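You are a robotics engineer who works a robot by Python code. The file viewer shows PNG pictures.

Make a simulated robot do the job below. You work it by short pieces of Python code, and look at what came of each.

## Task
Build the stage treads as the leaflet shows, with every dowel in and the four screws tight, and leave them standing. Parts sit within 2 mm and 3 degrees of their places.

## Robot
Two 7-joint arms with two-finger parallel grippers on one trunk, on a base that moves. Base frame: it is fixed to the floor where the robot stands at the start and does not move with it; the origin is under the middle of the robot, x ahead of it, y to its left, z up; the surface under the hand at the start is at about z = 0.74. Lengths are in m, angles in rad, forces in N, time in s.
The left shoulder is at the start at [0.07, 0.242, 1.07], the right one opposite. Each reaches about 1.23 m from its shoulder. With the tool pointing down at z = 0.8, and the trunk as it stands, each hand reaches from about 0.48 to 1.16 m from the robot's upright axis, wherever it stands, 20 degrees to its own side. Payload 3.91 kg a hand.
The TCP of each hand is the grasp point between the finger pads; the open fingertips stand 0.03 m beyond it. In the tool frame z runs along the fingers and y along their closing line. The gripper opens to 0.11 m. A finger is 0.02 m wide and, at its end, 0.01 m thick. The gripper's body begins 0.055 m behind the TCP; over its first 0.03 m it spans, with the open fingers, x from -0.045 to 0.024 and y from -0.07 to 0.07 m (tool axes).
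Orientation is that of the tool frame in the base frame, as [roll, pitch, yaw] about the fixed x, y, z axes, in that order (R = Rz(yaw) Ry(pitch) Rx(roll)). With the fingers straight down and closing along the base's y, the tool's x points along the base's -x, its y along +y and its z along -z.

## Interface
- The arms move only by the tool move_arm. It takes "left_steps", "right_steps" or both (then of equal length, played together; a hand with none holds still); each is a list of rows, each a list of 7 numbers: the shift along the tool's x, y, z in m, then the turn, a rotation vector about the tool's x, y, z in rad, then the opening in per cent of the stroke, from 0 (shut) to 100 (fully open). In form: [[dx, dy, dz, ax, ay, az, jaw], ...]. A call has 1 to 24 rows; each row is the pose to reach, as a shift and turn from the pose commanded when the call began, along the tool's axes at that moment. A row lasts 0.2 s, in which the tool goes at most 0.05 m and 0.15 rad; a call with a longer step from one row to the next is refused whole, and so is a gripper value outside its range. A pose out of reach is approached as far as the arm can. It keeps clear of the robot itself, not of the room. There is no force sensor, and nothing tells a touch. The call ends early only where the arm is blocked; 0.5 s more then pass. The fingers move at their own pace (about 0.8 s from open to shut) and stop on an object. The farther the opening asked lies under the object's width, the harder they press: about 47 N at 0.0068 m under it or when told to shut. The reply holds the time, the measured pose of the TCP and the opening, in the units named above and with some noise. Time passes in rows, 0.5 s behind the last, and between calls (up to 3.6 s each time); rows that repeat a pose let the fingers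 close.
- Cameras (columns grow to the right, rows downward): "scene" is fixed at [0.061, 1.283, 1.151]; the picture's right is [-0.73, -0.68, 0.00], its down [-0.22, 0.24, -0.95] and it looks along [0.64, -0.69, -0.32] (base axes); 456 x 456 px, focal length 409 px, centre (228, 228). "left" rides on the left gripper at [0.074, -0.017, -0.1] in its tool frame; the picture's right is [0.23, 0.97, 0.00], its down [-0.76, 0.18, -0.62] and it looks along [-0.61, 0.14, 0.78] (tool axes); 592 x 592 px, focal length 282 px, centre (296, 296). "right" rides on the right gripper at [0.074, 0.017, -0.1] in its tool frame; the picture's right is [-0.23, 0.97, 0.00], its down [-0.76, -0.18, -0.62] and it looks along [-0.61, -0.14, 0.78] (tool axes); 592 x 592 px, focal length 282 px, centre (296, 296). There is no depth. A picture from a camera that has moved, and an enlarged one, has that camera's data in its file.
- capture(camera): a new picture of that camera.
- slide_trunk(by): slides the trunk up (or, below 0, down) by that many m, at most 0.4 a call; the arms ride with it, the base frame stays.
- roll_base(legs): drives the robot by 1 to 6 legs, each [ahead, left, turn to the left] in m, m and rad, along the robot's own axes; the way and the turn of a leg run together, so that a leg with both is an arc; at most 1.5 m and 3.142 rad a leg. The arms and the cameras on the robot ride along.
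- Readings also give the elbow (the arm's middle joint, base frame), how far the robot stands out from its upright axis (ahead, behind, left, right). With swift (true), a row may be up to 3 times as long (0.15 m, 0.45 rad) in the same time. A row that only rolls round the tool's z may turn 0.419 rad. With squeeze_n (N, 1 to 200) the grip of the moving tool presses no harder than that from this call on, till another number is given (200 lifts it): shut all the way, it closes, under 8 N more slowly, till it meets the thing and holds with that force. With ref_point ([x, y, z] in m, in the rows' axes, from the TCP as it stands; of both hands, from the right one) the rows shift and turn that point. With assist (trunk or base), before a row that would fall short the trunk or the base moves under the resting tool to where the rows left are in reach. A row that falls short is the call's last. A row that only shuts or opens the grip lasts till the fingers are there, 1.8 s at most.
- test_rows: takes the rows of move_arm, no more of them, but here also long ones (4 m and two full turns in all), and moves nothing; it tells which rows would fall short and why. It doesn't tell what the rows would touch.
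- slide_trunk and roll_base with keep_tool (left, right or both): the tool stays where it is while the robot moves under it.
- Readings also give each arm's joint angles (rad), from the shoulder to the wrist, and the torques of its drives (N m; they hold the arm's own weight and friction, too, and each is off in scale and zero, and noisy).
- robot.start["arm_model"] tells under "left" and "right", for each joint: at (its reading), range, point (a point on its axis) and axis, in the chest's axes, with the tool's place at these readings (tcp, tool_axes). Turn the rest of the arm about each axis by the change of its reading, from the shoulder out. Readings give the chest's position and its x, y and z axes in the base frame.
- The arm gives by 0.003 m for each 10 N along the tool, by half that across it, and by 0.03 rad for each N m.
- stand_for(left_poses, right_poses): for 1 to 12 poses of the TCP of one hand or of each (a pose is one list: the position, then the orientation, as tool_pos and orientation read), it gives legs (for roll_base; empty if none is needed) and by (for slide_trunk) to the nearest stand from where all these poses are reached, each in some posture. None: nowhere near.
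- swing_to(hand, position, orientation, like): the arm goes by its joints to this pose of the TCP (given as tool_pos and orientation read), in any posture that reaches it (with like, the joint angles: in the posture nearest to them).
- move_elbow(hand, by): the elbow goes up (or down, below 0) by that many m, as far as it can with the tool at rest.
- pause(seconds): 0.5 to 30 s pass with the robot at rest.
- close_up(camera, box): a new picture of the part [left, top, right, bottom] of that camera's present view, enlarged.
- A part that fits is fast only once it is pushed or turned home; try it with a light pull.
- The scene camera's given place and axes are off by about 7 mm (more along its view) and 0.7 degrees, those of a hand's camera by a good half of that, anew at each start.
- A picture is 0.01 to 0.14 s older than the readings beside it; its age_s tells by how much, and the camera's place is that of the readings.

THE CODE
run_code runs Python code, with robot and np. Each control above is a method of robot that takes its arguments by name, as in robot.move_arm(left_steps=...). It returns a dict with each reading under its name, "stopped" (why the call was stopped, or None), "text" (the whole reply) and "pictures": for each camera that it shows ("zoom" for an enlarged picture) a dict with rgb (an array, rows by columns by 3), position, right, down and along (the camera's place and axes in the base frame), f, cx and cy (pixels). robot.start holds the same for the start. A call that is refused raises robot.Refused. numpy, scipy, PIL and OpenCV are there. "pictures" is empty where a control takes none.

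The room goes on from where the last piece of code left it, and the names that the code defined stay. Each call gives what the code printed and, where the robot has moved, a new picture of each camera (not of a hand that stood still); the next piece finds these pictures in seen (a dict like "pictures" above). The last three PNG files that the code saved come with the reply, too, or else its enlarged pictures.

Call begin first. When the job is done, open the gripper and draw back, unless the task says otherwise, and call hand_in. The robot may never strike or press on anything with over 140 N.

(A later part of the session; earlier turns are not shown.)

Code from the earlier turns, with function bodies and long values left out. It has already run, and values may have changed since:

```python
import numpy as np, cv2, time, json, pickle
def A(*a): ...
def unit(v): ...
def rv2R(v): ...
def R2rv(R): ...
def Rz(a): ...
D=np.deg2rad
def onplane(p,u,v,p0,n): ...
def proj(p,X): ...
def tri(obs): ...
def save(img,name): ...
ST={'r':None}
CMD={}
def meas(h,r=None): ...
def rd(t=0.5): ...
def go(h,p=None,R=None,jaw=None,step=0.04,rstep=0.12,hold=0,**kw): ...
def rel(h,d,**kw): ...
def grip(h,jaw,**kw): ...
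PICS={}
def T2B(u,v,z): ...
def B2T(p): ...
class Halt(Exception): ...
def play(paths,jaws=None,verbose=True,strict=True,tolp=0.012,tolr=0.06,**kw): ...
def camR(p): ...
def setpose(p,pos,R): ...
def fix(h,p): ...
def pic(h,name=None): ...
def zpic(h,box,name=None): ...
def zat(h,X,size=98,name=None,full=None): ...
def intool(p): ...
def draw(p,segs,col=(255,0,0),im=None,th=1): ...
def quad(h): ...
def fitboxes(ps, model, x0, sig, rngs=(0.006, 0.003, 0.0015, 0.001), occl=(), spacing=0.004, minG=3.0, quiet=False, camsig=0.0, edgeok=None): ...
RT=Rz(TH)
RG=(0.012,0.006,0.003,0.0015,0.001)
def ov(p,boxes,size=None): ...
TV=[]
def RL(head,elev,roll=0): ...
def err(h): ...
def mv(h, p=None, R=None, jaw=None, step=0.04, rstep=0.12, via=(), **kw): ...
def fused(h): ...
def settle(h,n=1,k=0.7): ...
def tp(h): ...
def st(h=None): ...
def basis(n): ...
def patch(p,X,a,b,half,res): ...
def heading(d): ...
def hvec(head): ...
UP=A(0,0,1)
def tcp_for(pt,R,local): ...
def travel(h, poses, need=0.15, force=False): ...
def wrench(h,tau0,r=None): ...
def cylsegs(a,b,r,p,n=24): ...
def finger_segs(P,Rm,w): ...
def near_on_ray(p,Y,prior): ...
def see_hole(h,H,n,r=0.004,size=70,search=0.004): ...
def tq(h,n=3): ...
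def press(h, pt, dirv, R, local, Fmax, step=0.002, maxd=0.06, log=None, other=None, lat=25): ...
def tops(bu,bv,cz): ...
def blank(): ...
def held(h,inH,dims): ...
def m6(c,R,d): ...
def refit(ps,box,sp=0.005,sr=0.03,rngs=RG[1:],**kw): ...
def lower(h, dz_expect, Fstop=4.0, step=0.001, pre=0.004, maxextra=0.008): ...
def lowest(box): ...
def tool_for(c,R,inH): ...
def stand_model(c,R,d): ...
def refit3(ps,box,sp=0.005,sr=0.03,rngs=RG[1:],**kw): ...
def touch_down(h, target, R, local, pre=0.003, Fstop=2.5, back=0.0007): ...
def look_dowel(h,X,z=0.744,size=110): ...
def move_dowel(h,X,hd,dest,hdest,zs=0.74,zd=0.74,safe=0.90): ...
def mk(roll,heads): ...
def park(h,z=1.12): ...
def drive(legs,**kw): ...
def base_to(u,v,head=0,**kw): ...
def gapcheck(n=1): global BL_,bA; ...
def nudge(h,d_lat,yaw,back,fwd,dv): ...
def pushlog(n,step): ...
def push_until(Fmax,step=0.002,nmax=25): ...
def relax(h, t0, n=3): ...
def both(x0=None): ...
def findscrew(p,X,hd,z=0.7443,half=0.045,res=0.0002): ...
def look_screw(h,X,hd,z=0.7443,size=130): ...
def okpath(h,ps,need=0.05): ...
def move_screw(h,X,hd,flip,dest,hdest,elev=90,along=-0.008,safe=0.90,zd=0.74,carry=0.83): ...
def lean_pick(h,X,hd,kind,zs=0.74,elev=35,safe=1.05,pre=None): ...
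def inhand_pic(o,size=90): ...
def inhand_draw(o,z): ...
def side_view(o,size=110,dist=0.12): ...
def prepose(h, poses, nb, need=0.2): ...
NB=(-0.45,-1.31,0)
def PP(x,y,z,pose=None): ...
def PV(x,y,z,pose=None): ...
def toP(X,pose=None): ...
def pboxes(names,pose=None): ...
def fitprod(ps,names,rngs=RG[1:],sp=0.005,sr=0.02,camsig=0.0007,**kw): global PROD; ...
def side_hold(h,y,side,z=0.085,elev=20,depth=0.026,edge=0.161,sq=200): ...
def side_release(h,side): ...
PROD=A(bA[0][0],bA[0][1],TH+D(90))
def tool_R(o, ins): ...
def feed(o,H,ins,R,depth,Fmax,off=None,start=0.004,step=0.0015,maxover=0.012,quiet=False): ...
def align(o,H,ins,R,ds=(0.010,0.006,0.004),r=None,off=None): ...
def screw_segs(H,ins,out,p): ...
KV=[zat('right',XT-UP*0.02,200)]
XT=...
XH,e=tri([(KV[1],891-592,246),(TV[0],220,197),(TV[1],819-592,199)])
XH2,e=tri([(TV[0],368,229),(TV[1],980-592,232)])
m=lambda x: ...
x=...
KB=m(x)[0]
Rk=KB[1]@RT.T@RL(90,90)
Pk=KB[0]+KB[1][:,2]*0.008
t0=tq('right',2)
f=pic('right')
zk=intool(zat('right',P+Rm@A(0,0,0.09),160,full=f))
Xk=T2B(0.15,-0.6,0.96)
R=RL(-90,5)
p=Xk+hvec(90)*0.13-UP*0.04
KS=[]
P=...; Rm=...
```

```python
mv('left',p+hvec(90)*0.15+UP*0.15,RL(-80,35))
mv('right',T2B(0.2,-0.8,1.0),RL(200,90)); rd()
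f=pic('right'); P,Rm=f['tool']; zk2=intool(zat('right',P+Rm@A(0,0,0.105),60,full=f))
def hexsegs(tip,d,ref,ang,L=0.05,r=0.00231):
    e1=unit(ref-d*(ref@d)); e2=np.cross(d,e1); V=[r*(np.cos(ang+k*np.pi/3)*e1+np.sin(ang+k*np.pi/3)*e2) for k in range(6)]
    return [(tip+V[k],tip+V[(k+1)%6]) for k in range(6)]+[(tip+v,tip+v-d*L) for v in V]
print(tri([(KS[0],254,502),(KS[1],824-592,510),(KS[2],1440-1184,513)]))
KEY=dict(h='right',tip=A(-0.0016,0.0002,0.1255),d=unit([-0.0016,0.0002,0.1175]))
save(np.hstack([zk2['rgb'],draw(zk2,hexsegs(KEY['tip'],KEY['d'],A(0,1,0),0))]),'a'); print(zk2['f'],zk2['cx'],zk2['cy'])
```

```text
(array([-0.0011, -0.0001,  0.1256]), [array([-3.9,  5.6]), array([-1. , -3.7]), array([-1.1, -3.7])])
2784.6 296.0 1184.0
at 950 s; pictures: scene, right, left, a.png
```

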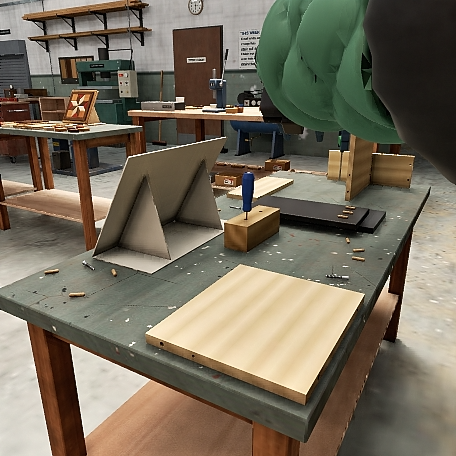

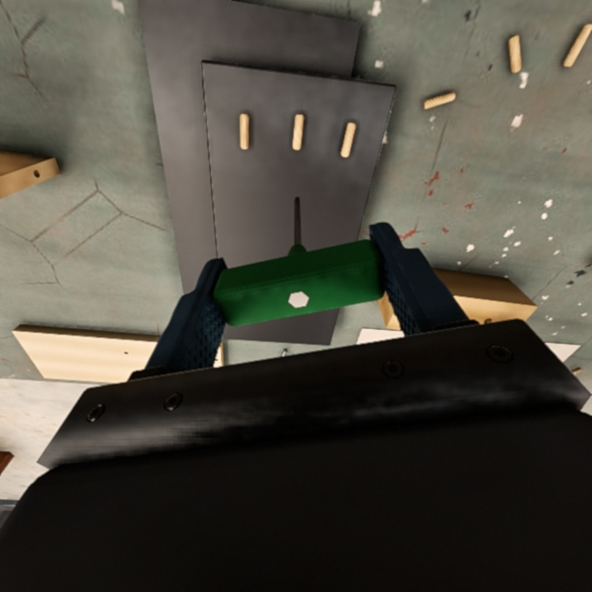

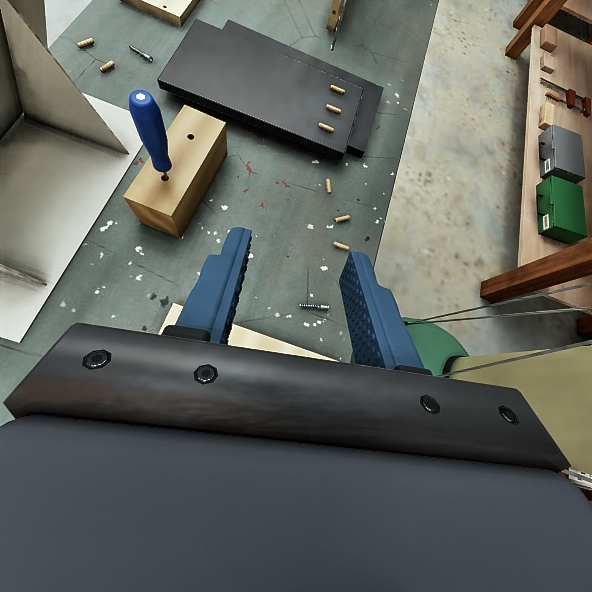

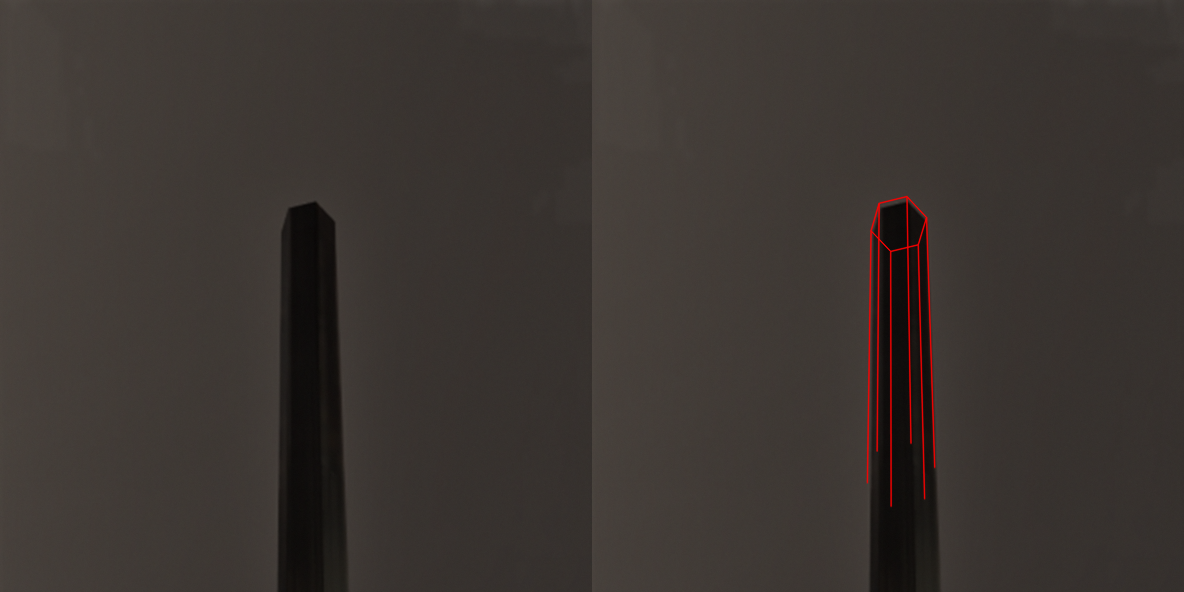

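```python
KEY['tip']=A(-0.0018,0.0003,0.1253); KEY['d']=unit(KEY['tip']-A(0,0,0.008))
def rot_to(a,b):
    ax=np.cross(a,b); s=np.linalg.norm(ax); return np.eye(3) if s<1e-9 else rv2R(ax/s*np.arctan2(s,a@b))
def Rdrv(ins,phi):
    R=RL(heading(ins),0); R=rot_to(R[:,2],ins)@R
    return R@Rz(D(phi))@rot_to(KEY['d'],A(0,0,1))
mv('right',T2B(0.15,-0.8,1.2),RL(140,80)); mv('right',T2B(0.15,-0.8,1.2),RL(90,50))
print(prepose('left',[(T2B(0.17,-0.95,1.15),RL(-60,55)),(T2B(0.24,-0.98,0.85),RL(-90,20)),(T2B(0.24,-1.1,0.80),RL(-90,20))],NB))
base_to(*NB); st()
fitprod(quad('left')+quad('right'),'AL'); side_hold('left',0,1,z=0.095)
Hs=PP(-0.179,0,0.098); ins=PV(1,0,0); R=Rdrv(ins,0)
mv('right',tcp_for(Hs-ins*0.12+UP*0.2,R,KEY['tip']),RL(90,20)); mv('right',tcp_for(Hs-ins*0.06,R,KEY['tip']),R); settle('right'); st('right')
print([l for l in ST['r']['text'].split('\n') if 'allow' in l])
fitprod(quad('right')+quad('left'),'AL',rngs=RG[2:]); Hs=PP(-0.179,0,0.098); ins=PV(1,0,0)
z=zat('right',Hs-ins*0.035,70); save(z['rgb'],'a')
```

```text
line
base [-0.442 -1.319  0.789]
left T [ 0.1703 -0.9467  1.1526] z [ 0.29 -0.49 -0.82] x [ 0.42 -0.71  0.57] w 0.05 q [ 1.14  1.44 -1.1   2.22 -1.41  1.05 -0.33] elb [-0.28 -0.54  1.28]
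right T [ 0.1879 -1.6606  1.1999] z [-0.01  0.64 -0.76] x [-0.01  0.76  0.64] w 0.0753 q [ 1.23  1.36 -1.1   2.08  2.11 -1.27  2.23] elb [-0.22 -2.07  1.27]
t 963.0 base [-0.442 -1.319  0.789] chest z 1.3043
  prod moved [ 0.3 -0.2] -0.21 at [ 0.2423 -1.2434] 89.98
  hold 0.0182 [ 1.  -0.6 -1.9]
right T [ 0.2427 -1.6075  0.8377] z [-0.01  1.    0.02] x [-0.   -0.02  1.  ] w 0.0752 q [ 0.3   0.87 -0.62  1.54  2.56 -1.2   1.34] elb [-0.22 -1.95  0.96]
t 981.3 base [-0.442 -1.319  0.789] chest z 1.3055
["right joints allow a turn about the tool's z of: [1.745, -4.712]"]
  prod moved [0.3 1.9] -0.14 at [ 0.2426 -1.2416] 89.84
at 981 s; pictures: scene, right, left, a.png
```

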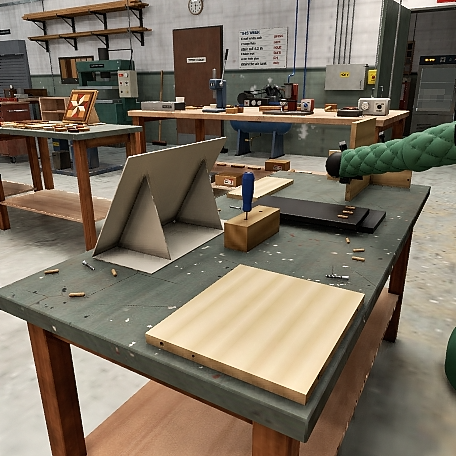

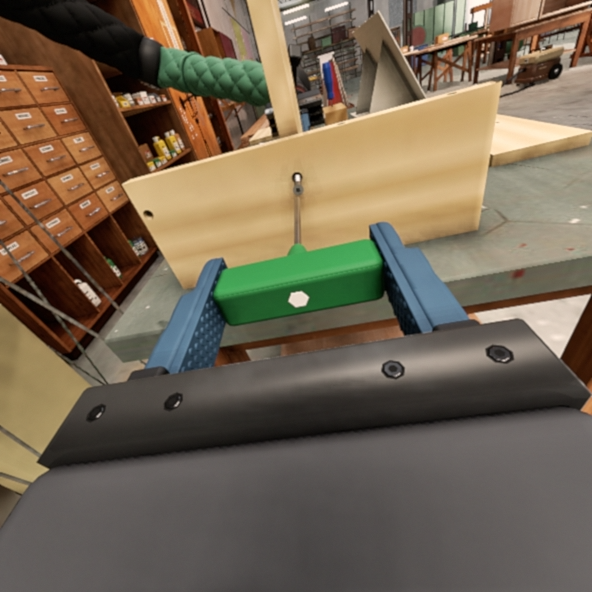

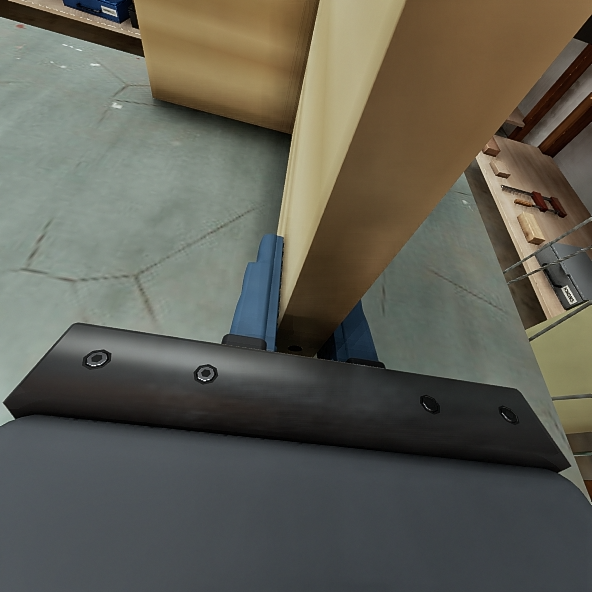

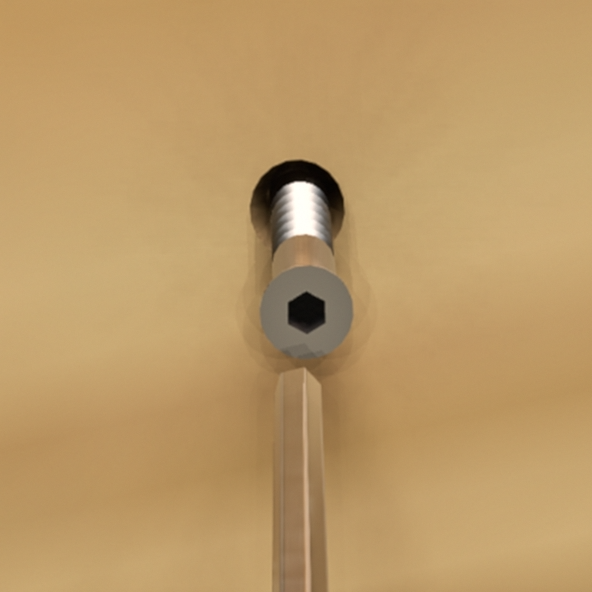

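```python
lib12=r'''
def findsocket(p,X,ins,search=0.005,res=0.0001):
    # returns centre on the plane through X, vertex angle (deg, about +ins from `up`), score, picture
    up=unit(UP-ins*ins[2]); b=up; a=np.cross(ins,up)    # a = right when looking along ins
    half=search+0.006; im=patch(p,X,a,b,half,res); g=cv2.GaussianBlur(np.log(im.astype(np.float32).mean(2)+12),(0,0),1.5)
    gx=cv2.Sobel(g,cv2.CV_32F,1,0)/8; gy=cv2.Sobel(g,cv2.CV_32F,0,1)/8; c=(g.shape[0]-1)/2; ci=int(round(c)); S=int(search/res); best=None
    for ang in np.arange(0,60,3.0):
        acc=np.zeros((2*S+1,2*S+1),np.float32); n=0
        for k in range(6):
            t=D(ang+30+60*k); nx,ny=np.sin(t),-np.cos(t); G=np.tanh((gx*nx+gy*ny)/0.08)
            for s in np.linspace(-0.95,0.95,7):
                x=int(round((2.05*nx-s*ny)*1e-3/res)); y=int(round((2.05*ny+s*nx)*1e-3/res))
                acc+=G[ci-S+y:ci+S+y+1,ci-S+x:ci+S+x+1]; n+=1
        acc=cv2.GaussianBlur(acc,(0,0),1.0)/n; j=np.unravel_index(acc.argmax(),acc.shape)
        if best is None: allsc=[]
        allsc.append(acc[j])
        if best is None or acc[j]>best[0]: best=(acc[j],j,ang)
    sc,j,ang=best; w=np.maximum(np.array(allsc)-sc+0.05,0); an=D(np.arange(0,60,3.0)*6); ang=np.rad2deg(np.arctan2((w*np.sin(an)).sum(),(w*np.cos(an)).sum()))/6%60
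    cx=ci-S+j[1]; cy=ci-S+j[0]; Y=X+a*(cx-c)*res-b*(cy-c)*res
    pts=np.array([(cx+27*np.sin(D(ang+60*k)),cy-27*np.cos(D(ang+60*k))) for k in range(6)]); cv2.polylines(im,[pts.astype(np.int32)],True,(255,0,0),1)
    return Y,ang,float(sc),im
def roll_to(h,pt,ins,phi0,phi1,pt1=None,rstep=22,**kw):
    n=max(1,int(np.ceil(abs(phi1-phi0)/rstep))); pt1=pt if pt1 is None else pt1; path=[]
    for i in range(1,n+1):
        R=Rdrv(ins,phi0+(phi1-phi0)*i/n); path.append((tcp_for(pt+(pt1-pt)*i/n,R,KEY['tip']),R))
    return play({h:path},verbose=False,**kw)
'''
open('/workdir/lib12.py','w').write(lib12); exec(lib12)
Hd=Hs-ins*0.029-UP*0.0025; pt=Hs-ins*0.06; obs=[]; ims=[]; phi=0
for ph in(0,-120,-240):
    if ph!=phi: roll_to('right',pt,ins,phi,ph,rstep=8); phi=ph
    z=zat('right',Hd,70); Y,ang,sc,im=findsocket(z,Hd,ins); obs.append((z,*proj(z,Y))); ims.append(im); P,Rm=z['tool']
    print(ph,np.round(toP(Y)*1000,1),round(ang,1),round(sc,2),np.round(toP(P+Rm@KEY['tip'])*1000,1),np.round(ST['r']['right_joint angles'],2))
Hd,e=tri(obs); print(toP(Hd)*1000,e); save(np.hstack(ims),'a')
```

```text
0 [-208.    -0.2   95.2] 12.4 0.92 [-241.1   -0.1   98.2] [ 0.3   0.87 -0.62  1.54  2.56 -1.2   1.34]
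-120 [-208.    -0.5   95.4] 13.0 0.95 [-240.1   -0.6   97. ] [ 0.15  0.63 -0.22  1.55  2.2  -1.4  -0.52]
-240 [-208.     0.1   95. ] 10.7 0.96 [-239.4   -1.1   96.6] [ 0.12  0.39  0.06  1.56  1.95 -1.59 -2.5 ]
[-208.4877   -0.1932   95.2004] [array([-0.1,  1.4]), array([-1. , -2.1]), array([-3.3,  0.6])]
at 988 s; pictures: scene, right, a.png
```

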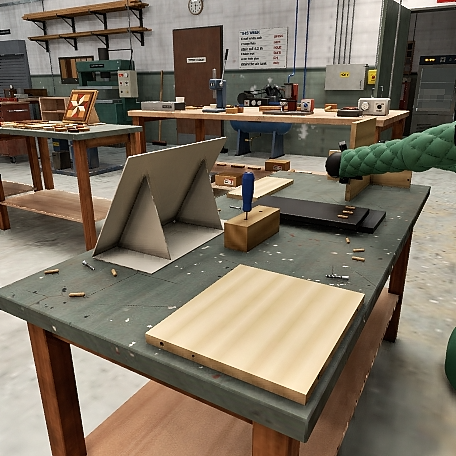

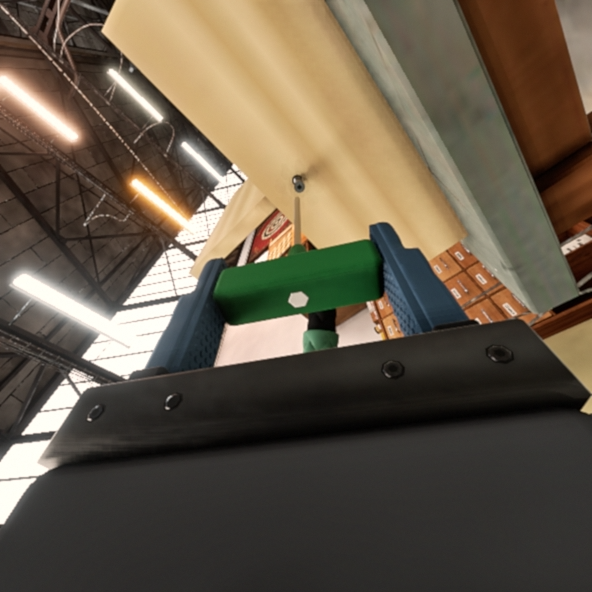

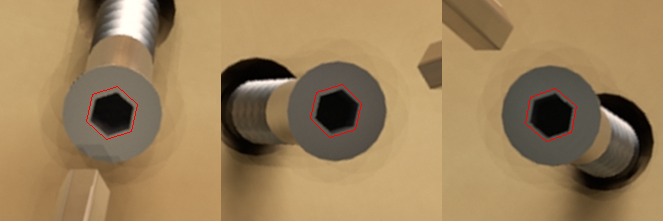

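```python
roll_to('right',pt,ins,phi,-258,rstep=8); phi=-258; R=Rdrv(ins,phi); off=np.zeros(3)
for k,d in enumerate((0.02,0.016,0.014,0.013)):
    go('right',tcp_for(Hd-ins*d+off,R,KEY['tip']),R,verbose=False); z=zat('right',Hd,60); Y,ang,sc,im=findsocket(z,Hd,ins,search=0.003); P,Rm=z['tool']; e=P+Rm@KEY['tip']-Y
    print(d,round(sc,2),round(ang,1),np.round(toP(Y)*1000,1),np.round(Rz(PROD[2]).T@e*1000,2)); off-=(e-ins*(e@ins))*(0.7 if k<2 else 0.5)
zs=[]
for d in(0.006,0.002):
    go('right',tcp_for(Hd-ins*d+off,R,KEY['tip']),R,verbose=False,step=0.004); z=zat('right',Hd,50); P,Rm=z['tool']; print(np.round(Rz(PROD[2]).T@(P+Rm@KEY['tip']-Hd)*1000,2)); zs.append(z)
a,f,off,t0=feed(KEY,Hd,ins,R,0.006,6,off,start=0.002,step=0.001)
zs.append(zat('right',Hd,50)); save(np.hstack([z['rgb'] for z in zs]),'a')
```

```text
0.02 0.9 12.7 [-208.5    0.5   95.9] [-21.    -1.92  -1.47]
0.016 0.9 12.7 [-208.5    0.7   94.4] [-15.12  -0.2   -0.03]
0.014 0.89 12.7 [-208.5    0.2   94.6] [-14.2    0.16  -0.92]
0.013 0.89 13.6 [-208.5    0.4   95.9] [-13.39  -0.49   0.3 ]
[-6.61  0.84  0.13]
[-2.54  1.91  0.46]
  feed -1.0:-0.6/-2N/1 0.0:-0.2/-3N/1 1.0:1.1/-2N/1 2.0:1.4/-2N/1 3.0:3.0/-4N/3 4.0:3.0/-3N/2 5.0:3.6/-1N/1 6.0:3.1/-0N/3 7.0:4.8/3N/1 8.0:5.3/5N/3 9.0:5.1/4N/3 10.0:6.5/11N/2
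at 1000 s; pictures: scene, right, a.png
```

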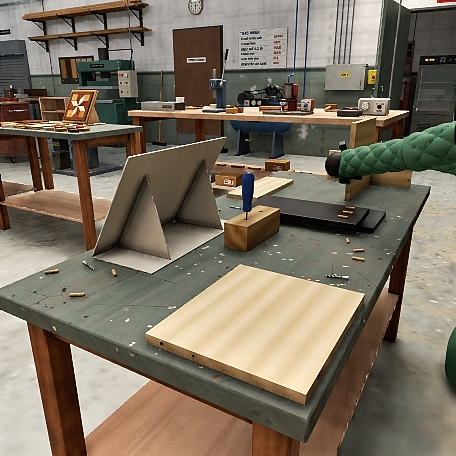

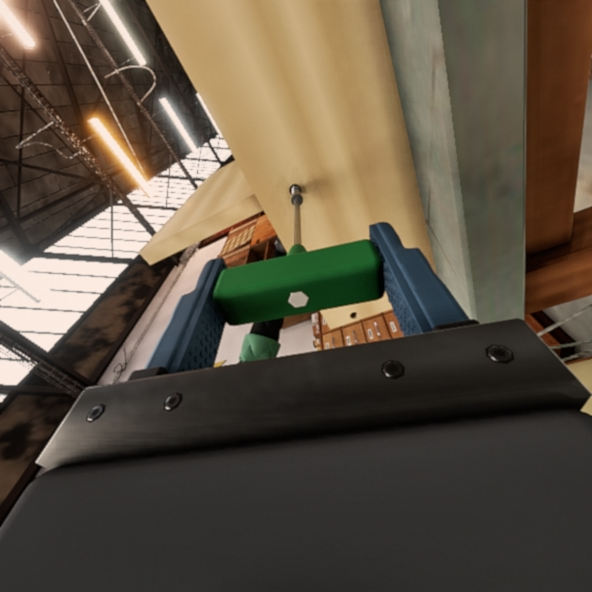

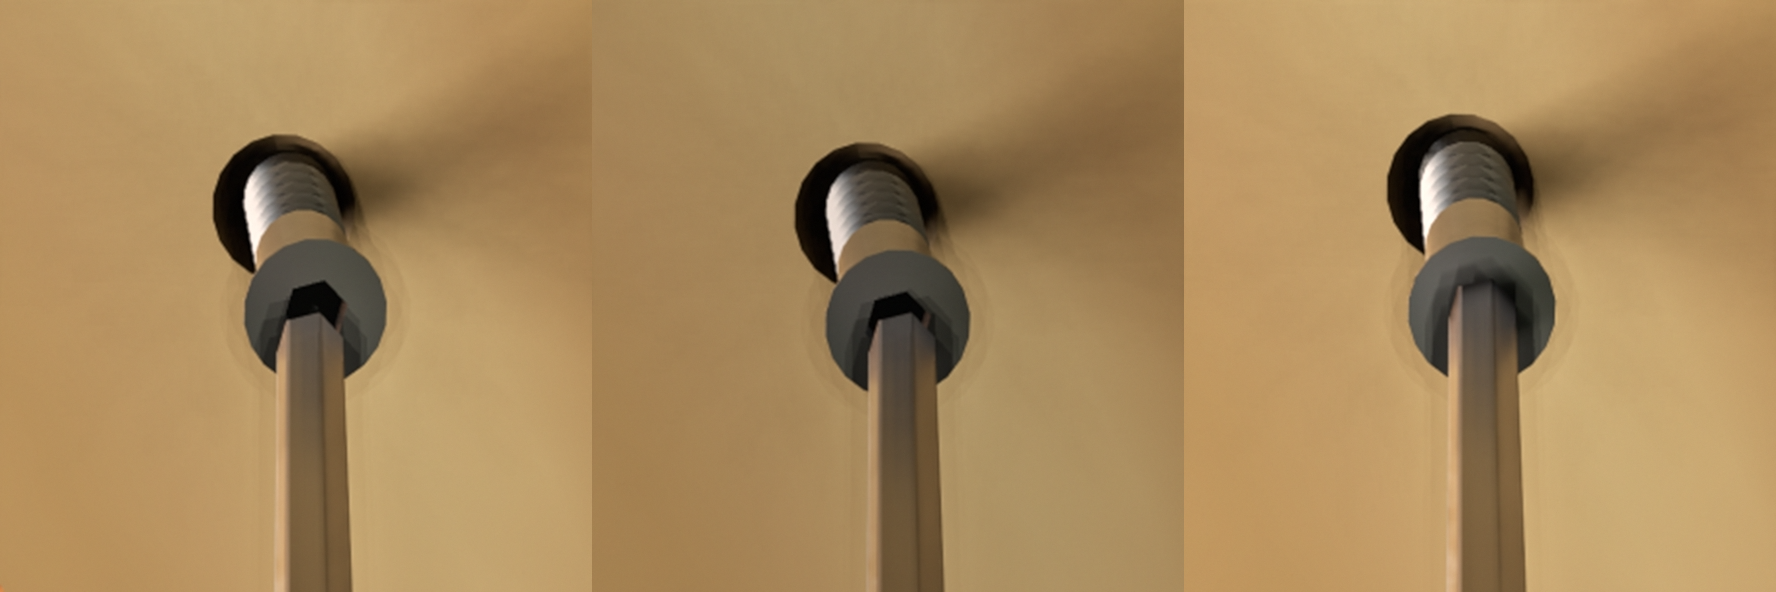

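```python
def tipnow(h='right'): P,Rm=meas(h); return P+Rm@KEY['tip']
def tipcmd(h='right'): P,Rm=CMD[h]; return P+Rm@KEY['tip']
ptc=tipcmd()+UP*0.0024; go('right',tcp_for(ptc,R,KEY['tip']),R,verbose=False)
t7=t0[6]
for k in range(10):
    p1=ptc+ins*0.00025; roll_to('right',ptc,ins,phi,phi+30,p1,rstep=15,tolp=0.03); ptc=p1; phi+=30
    r=ST['r']; print(phi,np.round(toP(tipnow())*1000,1),'give',np.round(Rz(PROD[2]).T@(tipnow()-ptc)*1000,1),'t7 %.2f'%(r['right_joint torques'][6]),'L',np.round(Rz(PROD[2]).T@err('left')[0]*1000,1),np.round(r['right_joint angles'],2),r['right_gripper_width'])
z=zat('right',tipnow(),60); save(z['rgb'],'a')
```

```text
-228 [-201.8    0.1   98.5] give [-3.6 -1.6 -1. ] t7 0.33 L [ 1.8 -0.9  0. ] [ 0.12  0.37  0.01  1.59  1.93 -1.54 -2.28] 0.0752
-198 [-200.4    0.4   98.4] give [-2.4 -1.3 -1. ] t7 0.43 L [ 4.4  0.8 -1.3] [ 0.12  0.43 -0.05  1.59  1.98 -1.49 -1.77] 0.0752
-168 [-201.9    1.1   98.5] give [-4.2 -0.6 -1. ] t7 0.40 L [ 4.5  1.  -1.3] [ 0.13  0.48 -0.11  1.59  2.02 -1.45 -1.27] 0.0752
-138 [-200.2    1.    96.9] give [-2.8 -0.7 -2.6] t7 0.12 L [ 4.6  0.9 -1.3] [ 0.14  0.54 -0.18  1.58  2.1  -1.4  -0.78] 0.0752
-108 [-199.9    1.3   96.7] give [-2.6 -0.5 -2.8] t7 0.61 L [ 4.6  1.1 -1.3] [ 0.16  0.6  -0.26  1.58  2.17 -1.35 -0.3 ] 0.0752
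-78 [-200.     0.7   98.5] give [-3.  -1.1 -0.9] t7 0.48 L [ 4.6  1.  -1.3] [ 0.18  0.65 -0.33  1.57  2.24 -1.31  0.18] 0.0752
-48 [-199.7    0.1   98.8] give [-3.  -1.6 -0.6] t7 0.48 L [ 4.6  0.9 -1.3] [ 0.22  0.71 -0.42  1.57  2.34 -1.25  0.65] 0.0752
-18 [-199.1    0.5   99.9] give [-2.6 -1.2  0.5] t7 0.55 L [ 4.6  0.9 -1.3] [ 0.25  0.77 -0.52  1.58  2.42 -1.19  1.11] 0.0752
12 [-199.3    1.6   98.4] give [-3.  -0.1 -1. ] t7 0.34 L [ 4.5  0.9 -1.3] [ 0.3   0.83 -0.62  1.58  2.52 -1.14  1.57] 0.0752
42 [-199.2    0.3   98.7] give [-3.2 -1.4 -0.7] t7 0.44 L [ 4.5  0.8 -1.3] [ 0.31  0.85 -0.66  1.59  2.54 -1.11  2.08] 0.0752
at 1009 s; pictures: scene, right, a.png
```

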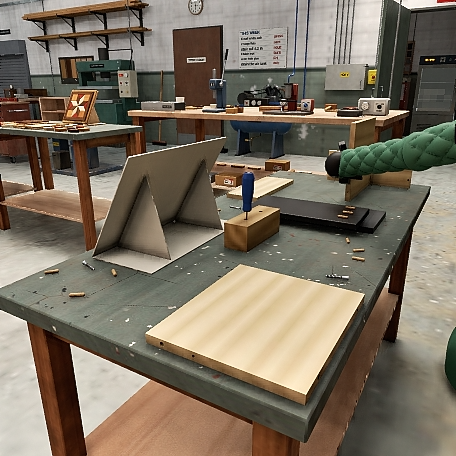

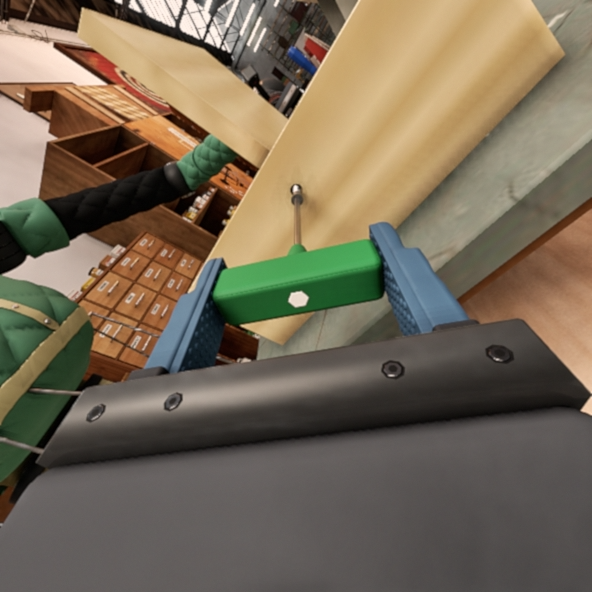

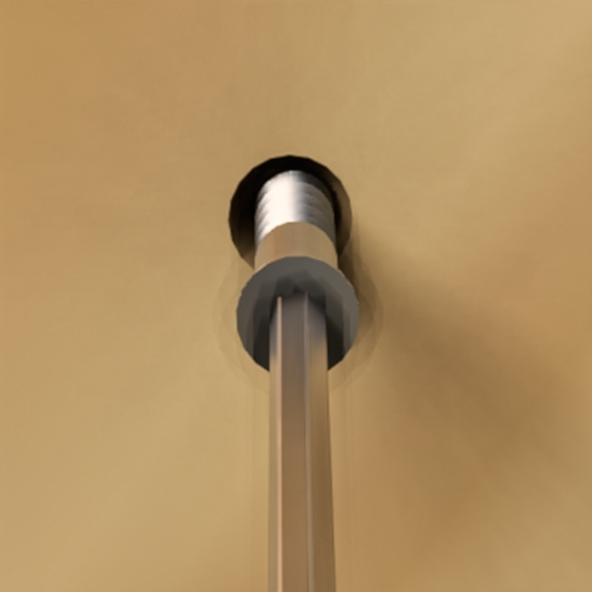

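```python
def see_head(Hd,size=60,search=0.004):
    z=zat('right',Hd,size); Y,ang,sc,im=findsocket(z,Hd,ins,search=search); return z,Y,ang,sc,im
R=Rdrv(ins,phi); pn=tipnow(); pt=PP(toP(pn)[0]-0.024,0,0.098)
go('right',tcp_for(ptc-ins*0.012,R,KEY['tip']),R,step=0.004,verbose=False); print(np.round(toP(tipnow())*1000,1)); go('right',tcp_for(pt,R,KEY['tip']),R,verbose=False)
Hd=PP(-0.2045,0,0.098); obs=[]; ims=[]
for ph in(42,-108,-258):
    if ph!=phi: roll_to('right',pt,ins,phi,ph,rstep=8); phi=ph
    z,Y,ang,sc,im=see_head(Hd); obs.append((z,*proj(z,Y))); ims.append(im); print(ph,np.round(toP(Y)*1000,1),round(ang,1),round(sc,2))
Hd,e=tri(obs); print(toP(Hd)*1000,e)
fitprod(quad('right')+quad('left'),'AL',rngs=RG[2:]); print(toP(Hd)*1000); save(np.hstack(ims),'a')
```

```text
[-209.1    1.3   98.7]
42 [-204.5    0.6   98. ] 8.3 0.89
-108 [-204.5    1.5   97.9] 8.5 0.94
-258 [-204.5    0.5   97.4] 8.4 0.71
[-202.8209    1.0061   97.7569] [array([-0.3, -0.6]), array([-2.2, -0.3]), array([-1.4,  0.9])]
  prod moved [-0.5  0.7] -0.16 at [ 0.242  -1.2409] 89.68
[-203.4786   -0.0879   97.7569]
at 1019 s; pictures: scene, right, left, a.png
```

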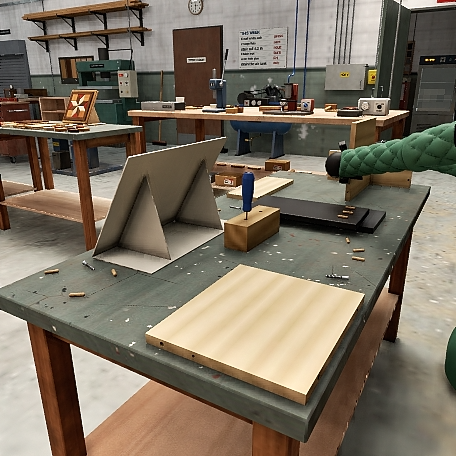

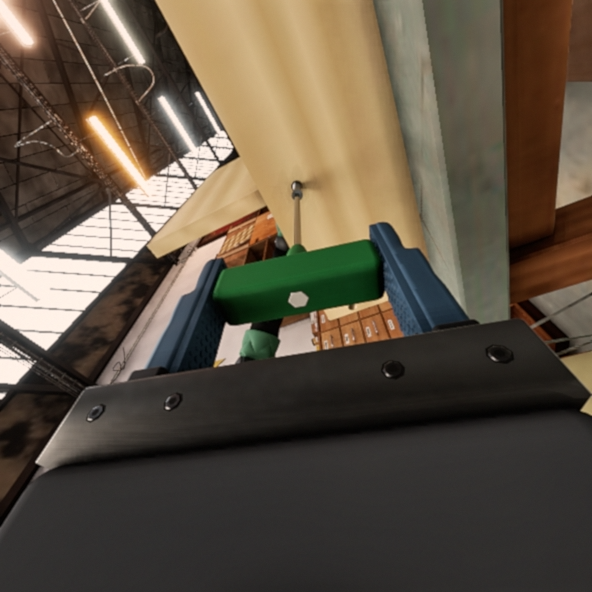

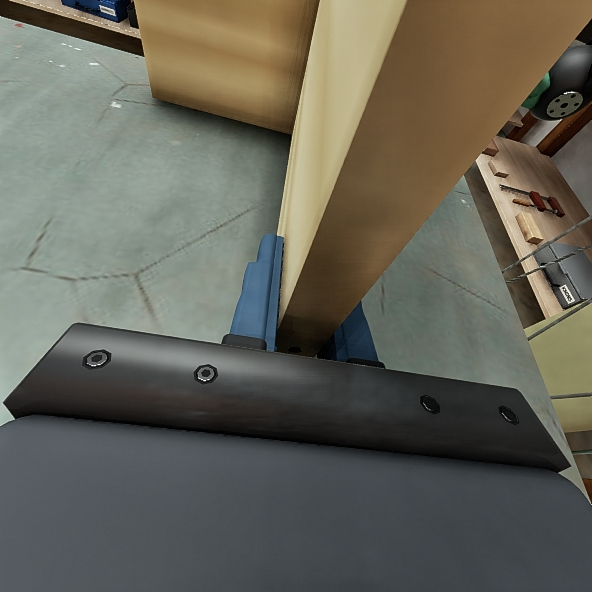

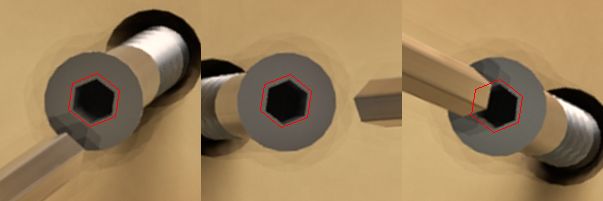

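```python
lib13=r'''
def tipnow(h='right'): P,Rm=meas(h); return P+Rm@KEY['tip']
def tipcmd(h='right'): P,Rm=CMD[h]; return P+Rm@KEY['tip']
def see_head(Hd,ins,size=60,search=0.004):
    z=zat('right',Hd,size); Y,ang,sc,im=findsocket(z,Hd,ins,search=search); return z,Y,ang,sc,im
def lat(e,ins): return e-ins*(e@ins)
def engage(J,Fpush=8):
    # J: dict(Hd, ins, ang, phi)
    h='right'; ins=J['ins']; Hd=J['Hd']; want=J['ang']-30; phi=J['lo']+((want-J['lo'])%60)
    roll_to(h,Hd-ins*0.026,ins,J['phi'],phi,rstep=8); J['phi']=phi; R=Rdrv(ins,phi); off=J.get('off',np.zeros(3)); msg=[]
    for k,d in enumerate((0.024,0.020,0.018,0.017,0.016,0.016)):
        go(h,tcp_for(Hd-ins*d+off,R,KEY['tip']),R,verbose=False); z,Y,ang,sc,im=see_head(Hd,ins,search=0.003); P,Rm=z['tool']
        e=lat(P+Rm@KEY['tip']-(Y if sc>0.6 else Hd),ins); off=off-e*(0.7 if k<2 else 0.5); msg.append('%.1f'%(np.linalg.norm(e)*1000))
        if k>=2 and np.linalg.norm(e)<0.0006: break
    for d in(0.006,0.003):
        go(h,tcp_for(Hd-ins*d+off,R,KEY['tip']),R,verbose=False,step=0.004); P,Rm=fused(h); e=lat(P+Rm@KEY['tip']-Hd,ins); off=off-e*0.35
    J['off']=off.copy(); t0=tq(h,2); d=-0.003; iT=RT.T@ins
    while d<0.016:
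        d+=0.0012; go(h,tcp_for(Hd+ins*d+off,R,KEY['tip']),R,verbose=False,tolp=0.03); f=wrench(h,t0)@iT
        if f>Fpush and d>0.001: break
    def depth():
        P,Rm=fused(h); return (P+Rm@KEY['tip']-Hd)@ins-(meas('left')[0]-J['L0'])@ins*0.5
    dep=depth(); tries=0
    if dep<0.0022:
        a,b=basis(ins); base=Hd+ins*d+off
        for rr,dph in((0.0008,8),(0.0015,-8),(0.002,12)):
            tries+=1; path=[]
            for t in np.linspace(0,2*np.pi,12):
                Rk=Rdrv(ins,phi+dph*np.sin(t/2)); path.append((tcp_for(base+rr*(np.cos(t)*a+np.sin(t)*b),Rk,KEY['tip']),Rk))
            play({h:path+[(tcp_for(base,R,KEY['tip']),R)]},verbose=False,tolp=0.03); dep=depth()
            if dep>=0.0022: break
    J['ptc']=Hd+ins*d+off; J['t0']=t0
    return 'servo %s d %.1f dep %.1f tries %d'%('/'.join(msg),d*1000,dep*1000,tries),dep
def stroke(J,total=300,chunk=30,tmax=1.2):
    ins=J['ins']; ts=[]; done=0
    while done<total-1e-6:
        c=min(chunk,total-done); p1=J['ptc']+ins*0.003*c/360
        roll_to('right',J['ptc'],ins,J['phi'],J['phi']+c,p1,rstep=15,tolp=0.03,tolr=0.2); J['ptc']=p1; J['phi']+=c; done+=c
        t=ST['r']['right_joint torques'][6]; ts.append(t)
        if t>tmax: break
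    return done,ts
def withdraw(J,turned):
    ins=J['ins']; h='right'
    roll_to(h,J['ptc'],ins,J['phi'],J['phi']-3,tolp=0.03,tolr=0.2); J['phi']-=3; R=Rdrv(ins,J['phi'])
    J['Hd']=J['Hd']+ins*0.003*turned/360
    go(h,tcp_for(J['ptc']-ins*0.014,R,KEY['tip']),R,step=0.004,verbose=False,tolp=0.03); measure_head(J)
def measure_head(J,search=0.004):
    ins=J['ins']; h='right'; pt=J['Hd']-ins*0.026; R=Rdrv(ins,J['phi']); mv(h,tcp_for(pt,R,KEY['tip']),R); obs=[]; ims=[]; angs=[]
    first=J['phi']; seq=[first]+([first-130,J['lo']+30] if first>J['lo']+200 else [first+130,first] )
    for ph in seq:
        if ph!=J['phi']: roll_to(h,pt,ins,J['phi'],ph,rstep=8); J['phi']=ph
        z,Y,ang,sc,im=see_head(J['Hd'],ins,search=search); ims.append(im)
        if sc>0.6: obs.append((z,*proj(z,Y))); angs.append(ang)
    if len(obs)<2: save(np.hstack(ims),'head'); raise Halt('head not seen')
    X,e=tri(obs); J['Htri']=X; J['Hd']=X-ins*((X-J['Hd'])@ins)*J.get('trust',0.5)
    an=D(np.array(angs)*6); J['ang']=np.rad2deg(np.arctan2(np.sin(an).sum(),np.cos(an).sum()))/6%60; J['ims']=np.hstack(ims); J['L0']=meas('left')[0]
def outnow(J): return (J['Hs']-J['Hd'])@J['ins']
def cycle(J,total=300,chunk=30,tmax=1.2):
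    m,dep=engage(J); total=min(total,J['hi']-J['phi']); done,ts=stroke(J,total,chunk,tmax); withdraw(J,done)
    print(m,'| turned %.0f'%done,'t7',np.round(ts,1).tolist(),'| out %.1f (tri %.1f) ang %.0f'%(outnow(J)*1000,(J['Hs']-J['Htri'])@J['ins']*1000,J['ang']))
    return done,ts
'''
open('/workdir/lib13.py','w').write(lib13); exec(lib13)
J=dict(Hs=PP(-0.179,0,0.098),ins=PV(1,0,0),Hd=Hd,ang=8.4,phi=phi,lo=-264,hi=85,L0=meas('left')[0])
tw=time.time()
for i in range(4): cycle(J)
print(time.time()-tw); save(J['ims'],'a'); st('right')
```

```text
servo 2.3/0.3/0.3 d 3.0 dep 0.9 tries 3 | turned 300 t7 [0.3, 0.3, 0.4, 0.6, 0.6, 0.1, 0.6, 0.7, 0.1, 0.1] | out 22.6 (tri 23.3) ang 5
servo 0.5/0.5/0.7/0.6 d 7.8 dep 2.7 tries 0 | turned 290 t7 [0.6, 0.4, 0.6, 0.6, 0.7, 0.5, 0.6, 0.4, 0.6, 0.5] | out 20.0 (tri 19.7) ang 50
servo 0.3/0.5/0.7/0.5 d 5.4 dep 2.4 tries 0 | turned 300 t7 [0.4, 0.7, 0.7, 0.5, 0.5, 0.3, 0.4, 0.4, 0.6, 0.4] | out 17.5 (tri 17.6) ang 45
Traceback (most recent call last):
  File "code99", line 66, in <module>
    for i in range(4): cycle(J)
                       ~~~~~^^^
Halt: head not seen
at 1147 s; pictures: scene, right, head.png
```

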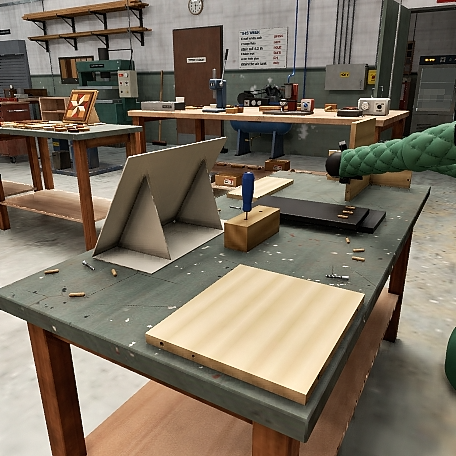

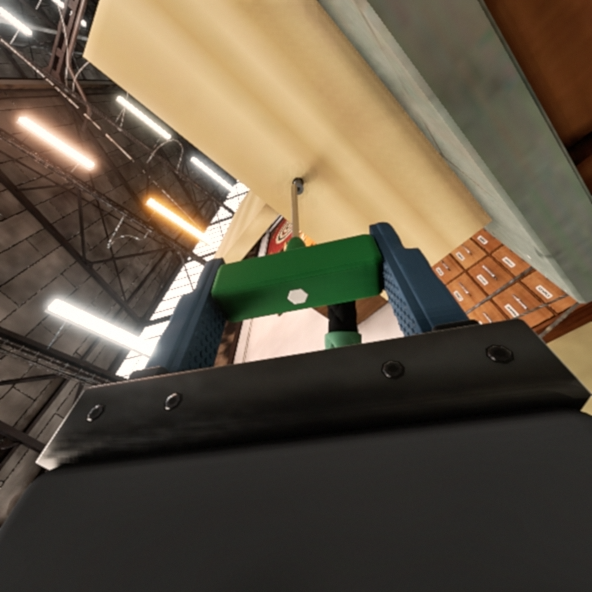

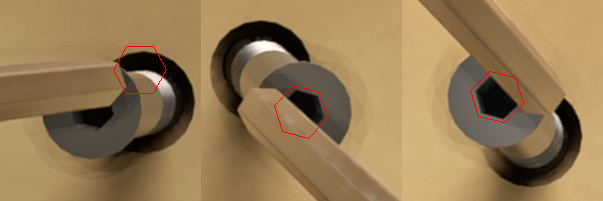

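```python
print(J['phi'],toP(J['Hd'])*1000,J['off']); st('right')
ins=J['ins']; R=Rdrv(ins,J['phi']); mv('right',tcp_for(J['Hd']-ins*0.075,R,KEY['tip']),R)
f=pic('right'); P,Rm=f['tool']; zk=intool(zat('right',P+Rm@A(0.005,0,0.09),110,full=f))
zh=zat('right',J['Hd'],60)
save(np.hstack([draw(zk,hexsegs(KEY['tip'],KEY['d'],A(0,1,0),0,L=0.09)),zh['rgb']]),'a')
```

```text
-234 [-194.0313   -0.6306   98.2701] [-0.001  -0.0002 -0.0018]
right T [ 0.2406 -1.5868  0.8394] z [ 0.03  1.   -0.01] x [ 0.81 -0.03 -0.59] w 0.0753 q [ 0.13  0.26  0.17  1.58  1.81 -1.69 -2.34] elb [-0.26 -1.7   0.79]
t 1147.0 base [-0.442 -1.319  0.789] chest z 1.3043
at 1148 s; pictures: scene, right, a.png
```

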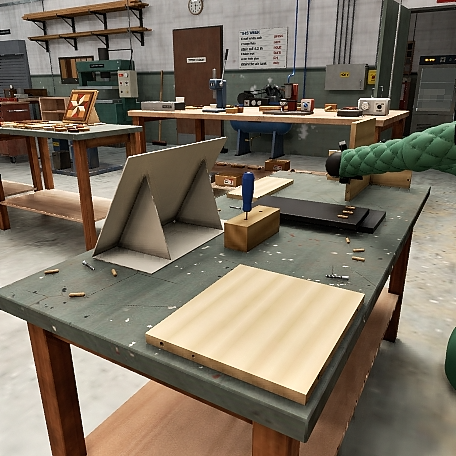

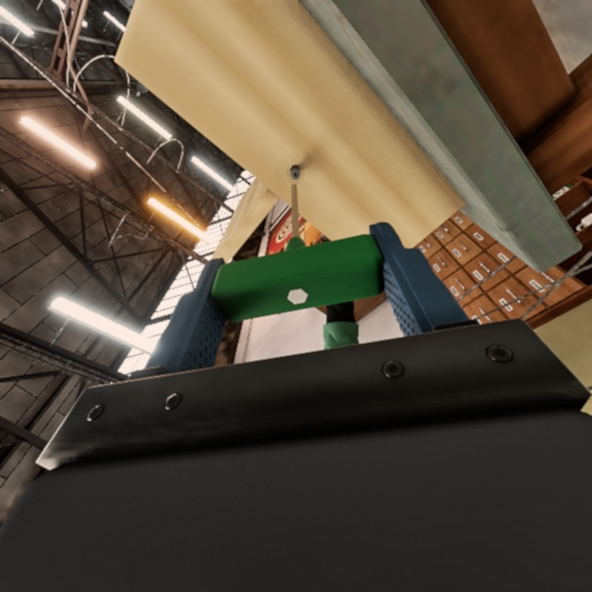

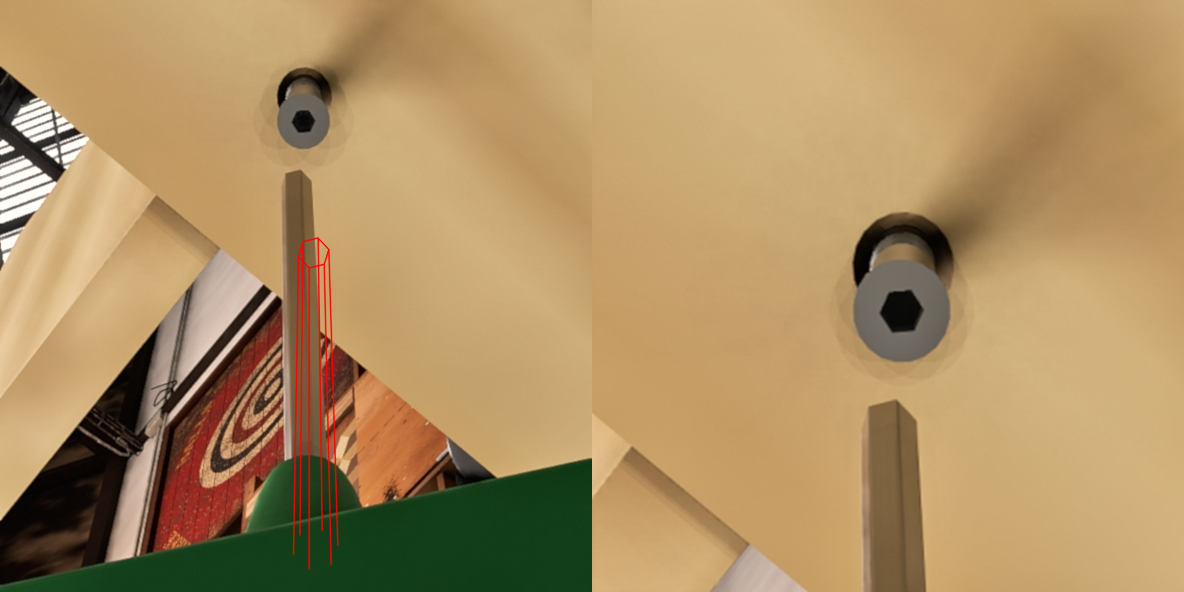

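```python
lib14=r'''
KL=0.1173
def keyframe():
    d=KEY['d']; e1=unit(A(0,1,0)-d*d[1]); return d,e1,np.cross(d,e1)
def track_tip(z,search=0.004):
    zt=intool(z); tip=KEY['tip']; d,e1,e2=keyframe(); r=0.00231
    V=np.array([proj(zt,tip+r*(np.cos(k*np.pi/3)*e1+np.sin(k*np.pi/3)*e2)) for k in range(6)]); c=proj(zt,tip); back=proj(zt,tip-d*0.02)-c; bd=unit(back); sd=A(-bd[1],bd[0])
    o=(V-c)@sd; iL,iR=o.argmin(),o.argmax(); chain=[k for k in np.argsort(o) if k in(iL,iR) or ((V[k]-V[iL])@bd-(V[iR]-V[iL])@bd*(o[k]-o[iL])/(o[iR]-o[iL]))<0]
    segs=[(V[a],V[b],1.0,9) for a,b in zip(chain[:-1],chain[1:])]
    for k in(iL,iR):
        X=tip+r*(np.cos(k*np.pi/3)*e1+np.sin(k*np.pi/3)*e2); segs.append((V[k],proj(zt,X-d*0.03),0.7,22))
    g=cv2.GaussianBlur(np.log(z['rgb'].astype(np.float32)+12),(0,0),1.5); gx=cv2.Sobel(g,cv2.CV_32F,1,0)/8; gy=cv2.Sobel(g,cv2.CV_32F,0,1)/8
    S=int(search*z['f']/0.23); pad=S+400; acc=np.zeros((2*S+1,2*S+1),np.float32); W=0
    for a,b,w,n in segs:
        t=unit(b-a); G=np.tanh(np.linalg.norm(-gx*t[1]+gy*t[0],axis=2)/0.035); G=np.pad(G,pad)
        for s in np.linspace(0.1,0.9,n):
            q=a+(b-a)*s-0.5; x,y=int(round(q[0]))+pad,int(round(q[1]))+pad; acc+=w*G[y-S:y+S+1,x-S:x+S+1]; W+=w
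    acc=cv2.GaussianBlur(acc,(0,0),1.0)/W; j=np.unravel_index(acc.argmax(),acc.shape); uv=c+A(j[1]-S,j[0]-S)
    X=onplane(zt,uv[0],uv[1],tip,d); return X,float(acc[j])
def track_bar(f):
    z=intool(zpic('right',[268,268,328,328])); im=z['rgb'].astype(float); g=im[...,0]
    m=(g>0.5*(np.median(g)+np.percentile(g,98)))&(im[...,0]>0.8*im[...,1]); n,lab,stt,ce=cv2.connectedComponentsWithStats(m.astype(np.uint8))
    cand=[i for i in range(1,n) if 12000<stt[i,4]<40000]
    if not cand: return None
    i=min(cand,key=lambda i:np.hypot(*(ce[i]-296))); return onplane(z,ce[i][0]+.5,ce[i][1]+.5,A(0,0,KEY['ztop']),A(0,0,1))
def track_key(z=None,search=0.004,bar=True):
    f=pic('right'); P,Rm=f['tool']
    if z is None: z=zat('right',P+Rm@(KEY['tip']-KEY['d']*0.005),80,full=f)
    X,sc=track_tip(z,search)
    if bar:
        b=track_bar(f)
        if b is not None: KEY['top']=b
    if sc>0.55:
        top=KEY['top']; ztl=intool(z); dr=unit(X-ztl['position']); o=ztl['position']-top; L=KEY['len']
        t=-(o@dr)+np.sqrt((o@dr)**2-(o@o-L*L)); KEY['tip']=ztl['position']+dr*t; KEY['d']=unit(KEY['tip']-top)
    return sc,z
'''
open('/workdir/lib14.py','w').write(lib14); exec(lib14)
KEY['ztop']=-0.0035; KEY['top']=A(0,0,-0.0035); KEY['len']=0.1288
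print(onplane(intool(fix('right',seen['right'])),298,299,A(0,0,-0.0035),A(0,0,1)), track_bar(None))
KEY['tip']=A(0.008,0.0003,0.125); KEY['d']=unit(KEY['tip']-A(0,0,0.008))
for i in range(2):
    sc,z=track_key(); print(sc,KEY['tip'],KEY['d'],KEY['top'])
zt=intool(z); save(draw(zt,hexsegs(KEY['tip'],KEY['d'],A(0,1,0),0,L=0.09)),'a')
```

```text
[-0.0005 -0.0002 -0.0035] [ 0.0009  0.     -0.0035]
0.9632704257965088 [0.0084 0.0002 0.1251] [0.0584 0.0012 0.9983] [ 0.0009  0.     -0.0035]
0.9652702212333679 [0.0083 0.0003 0.1251] [0.0574 0.0018 0.9984] [ 0.0009  0.     -0.0035]
at 1148 s; pictures: a.png
```

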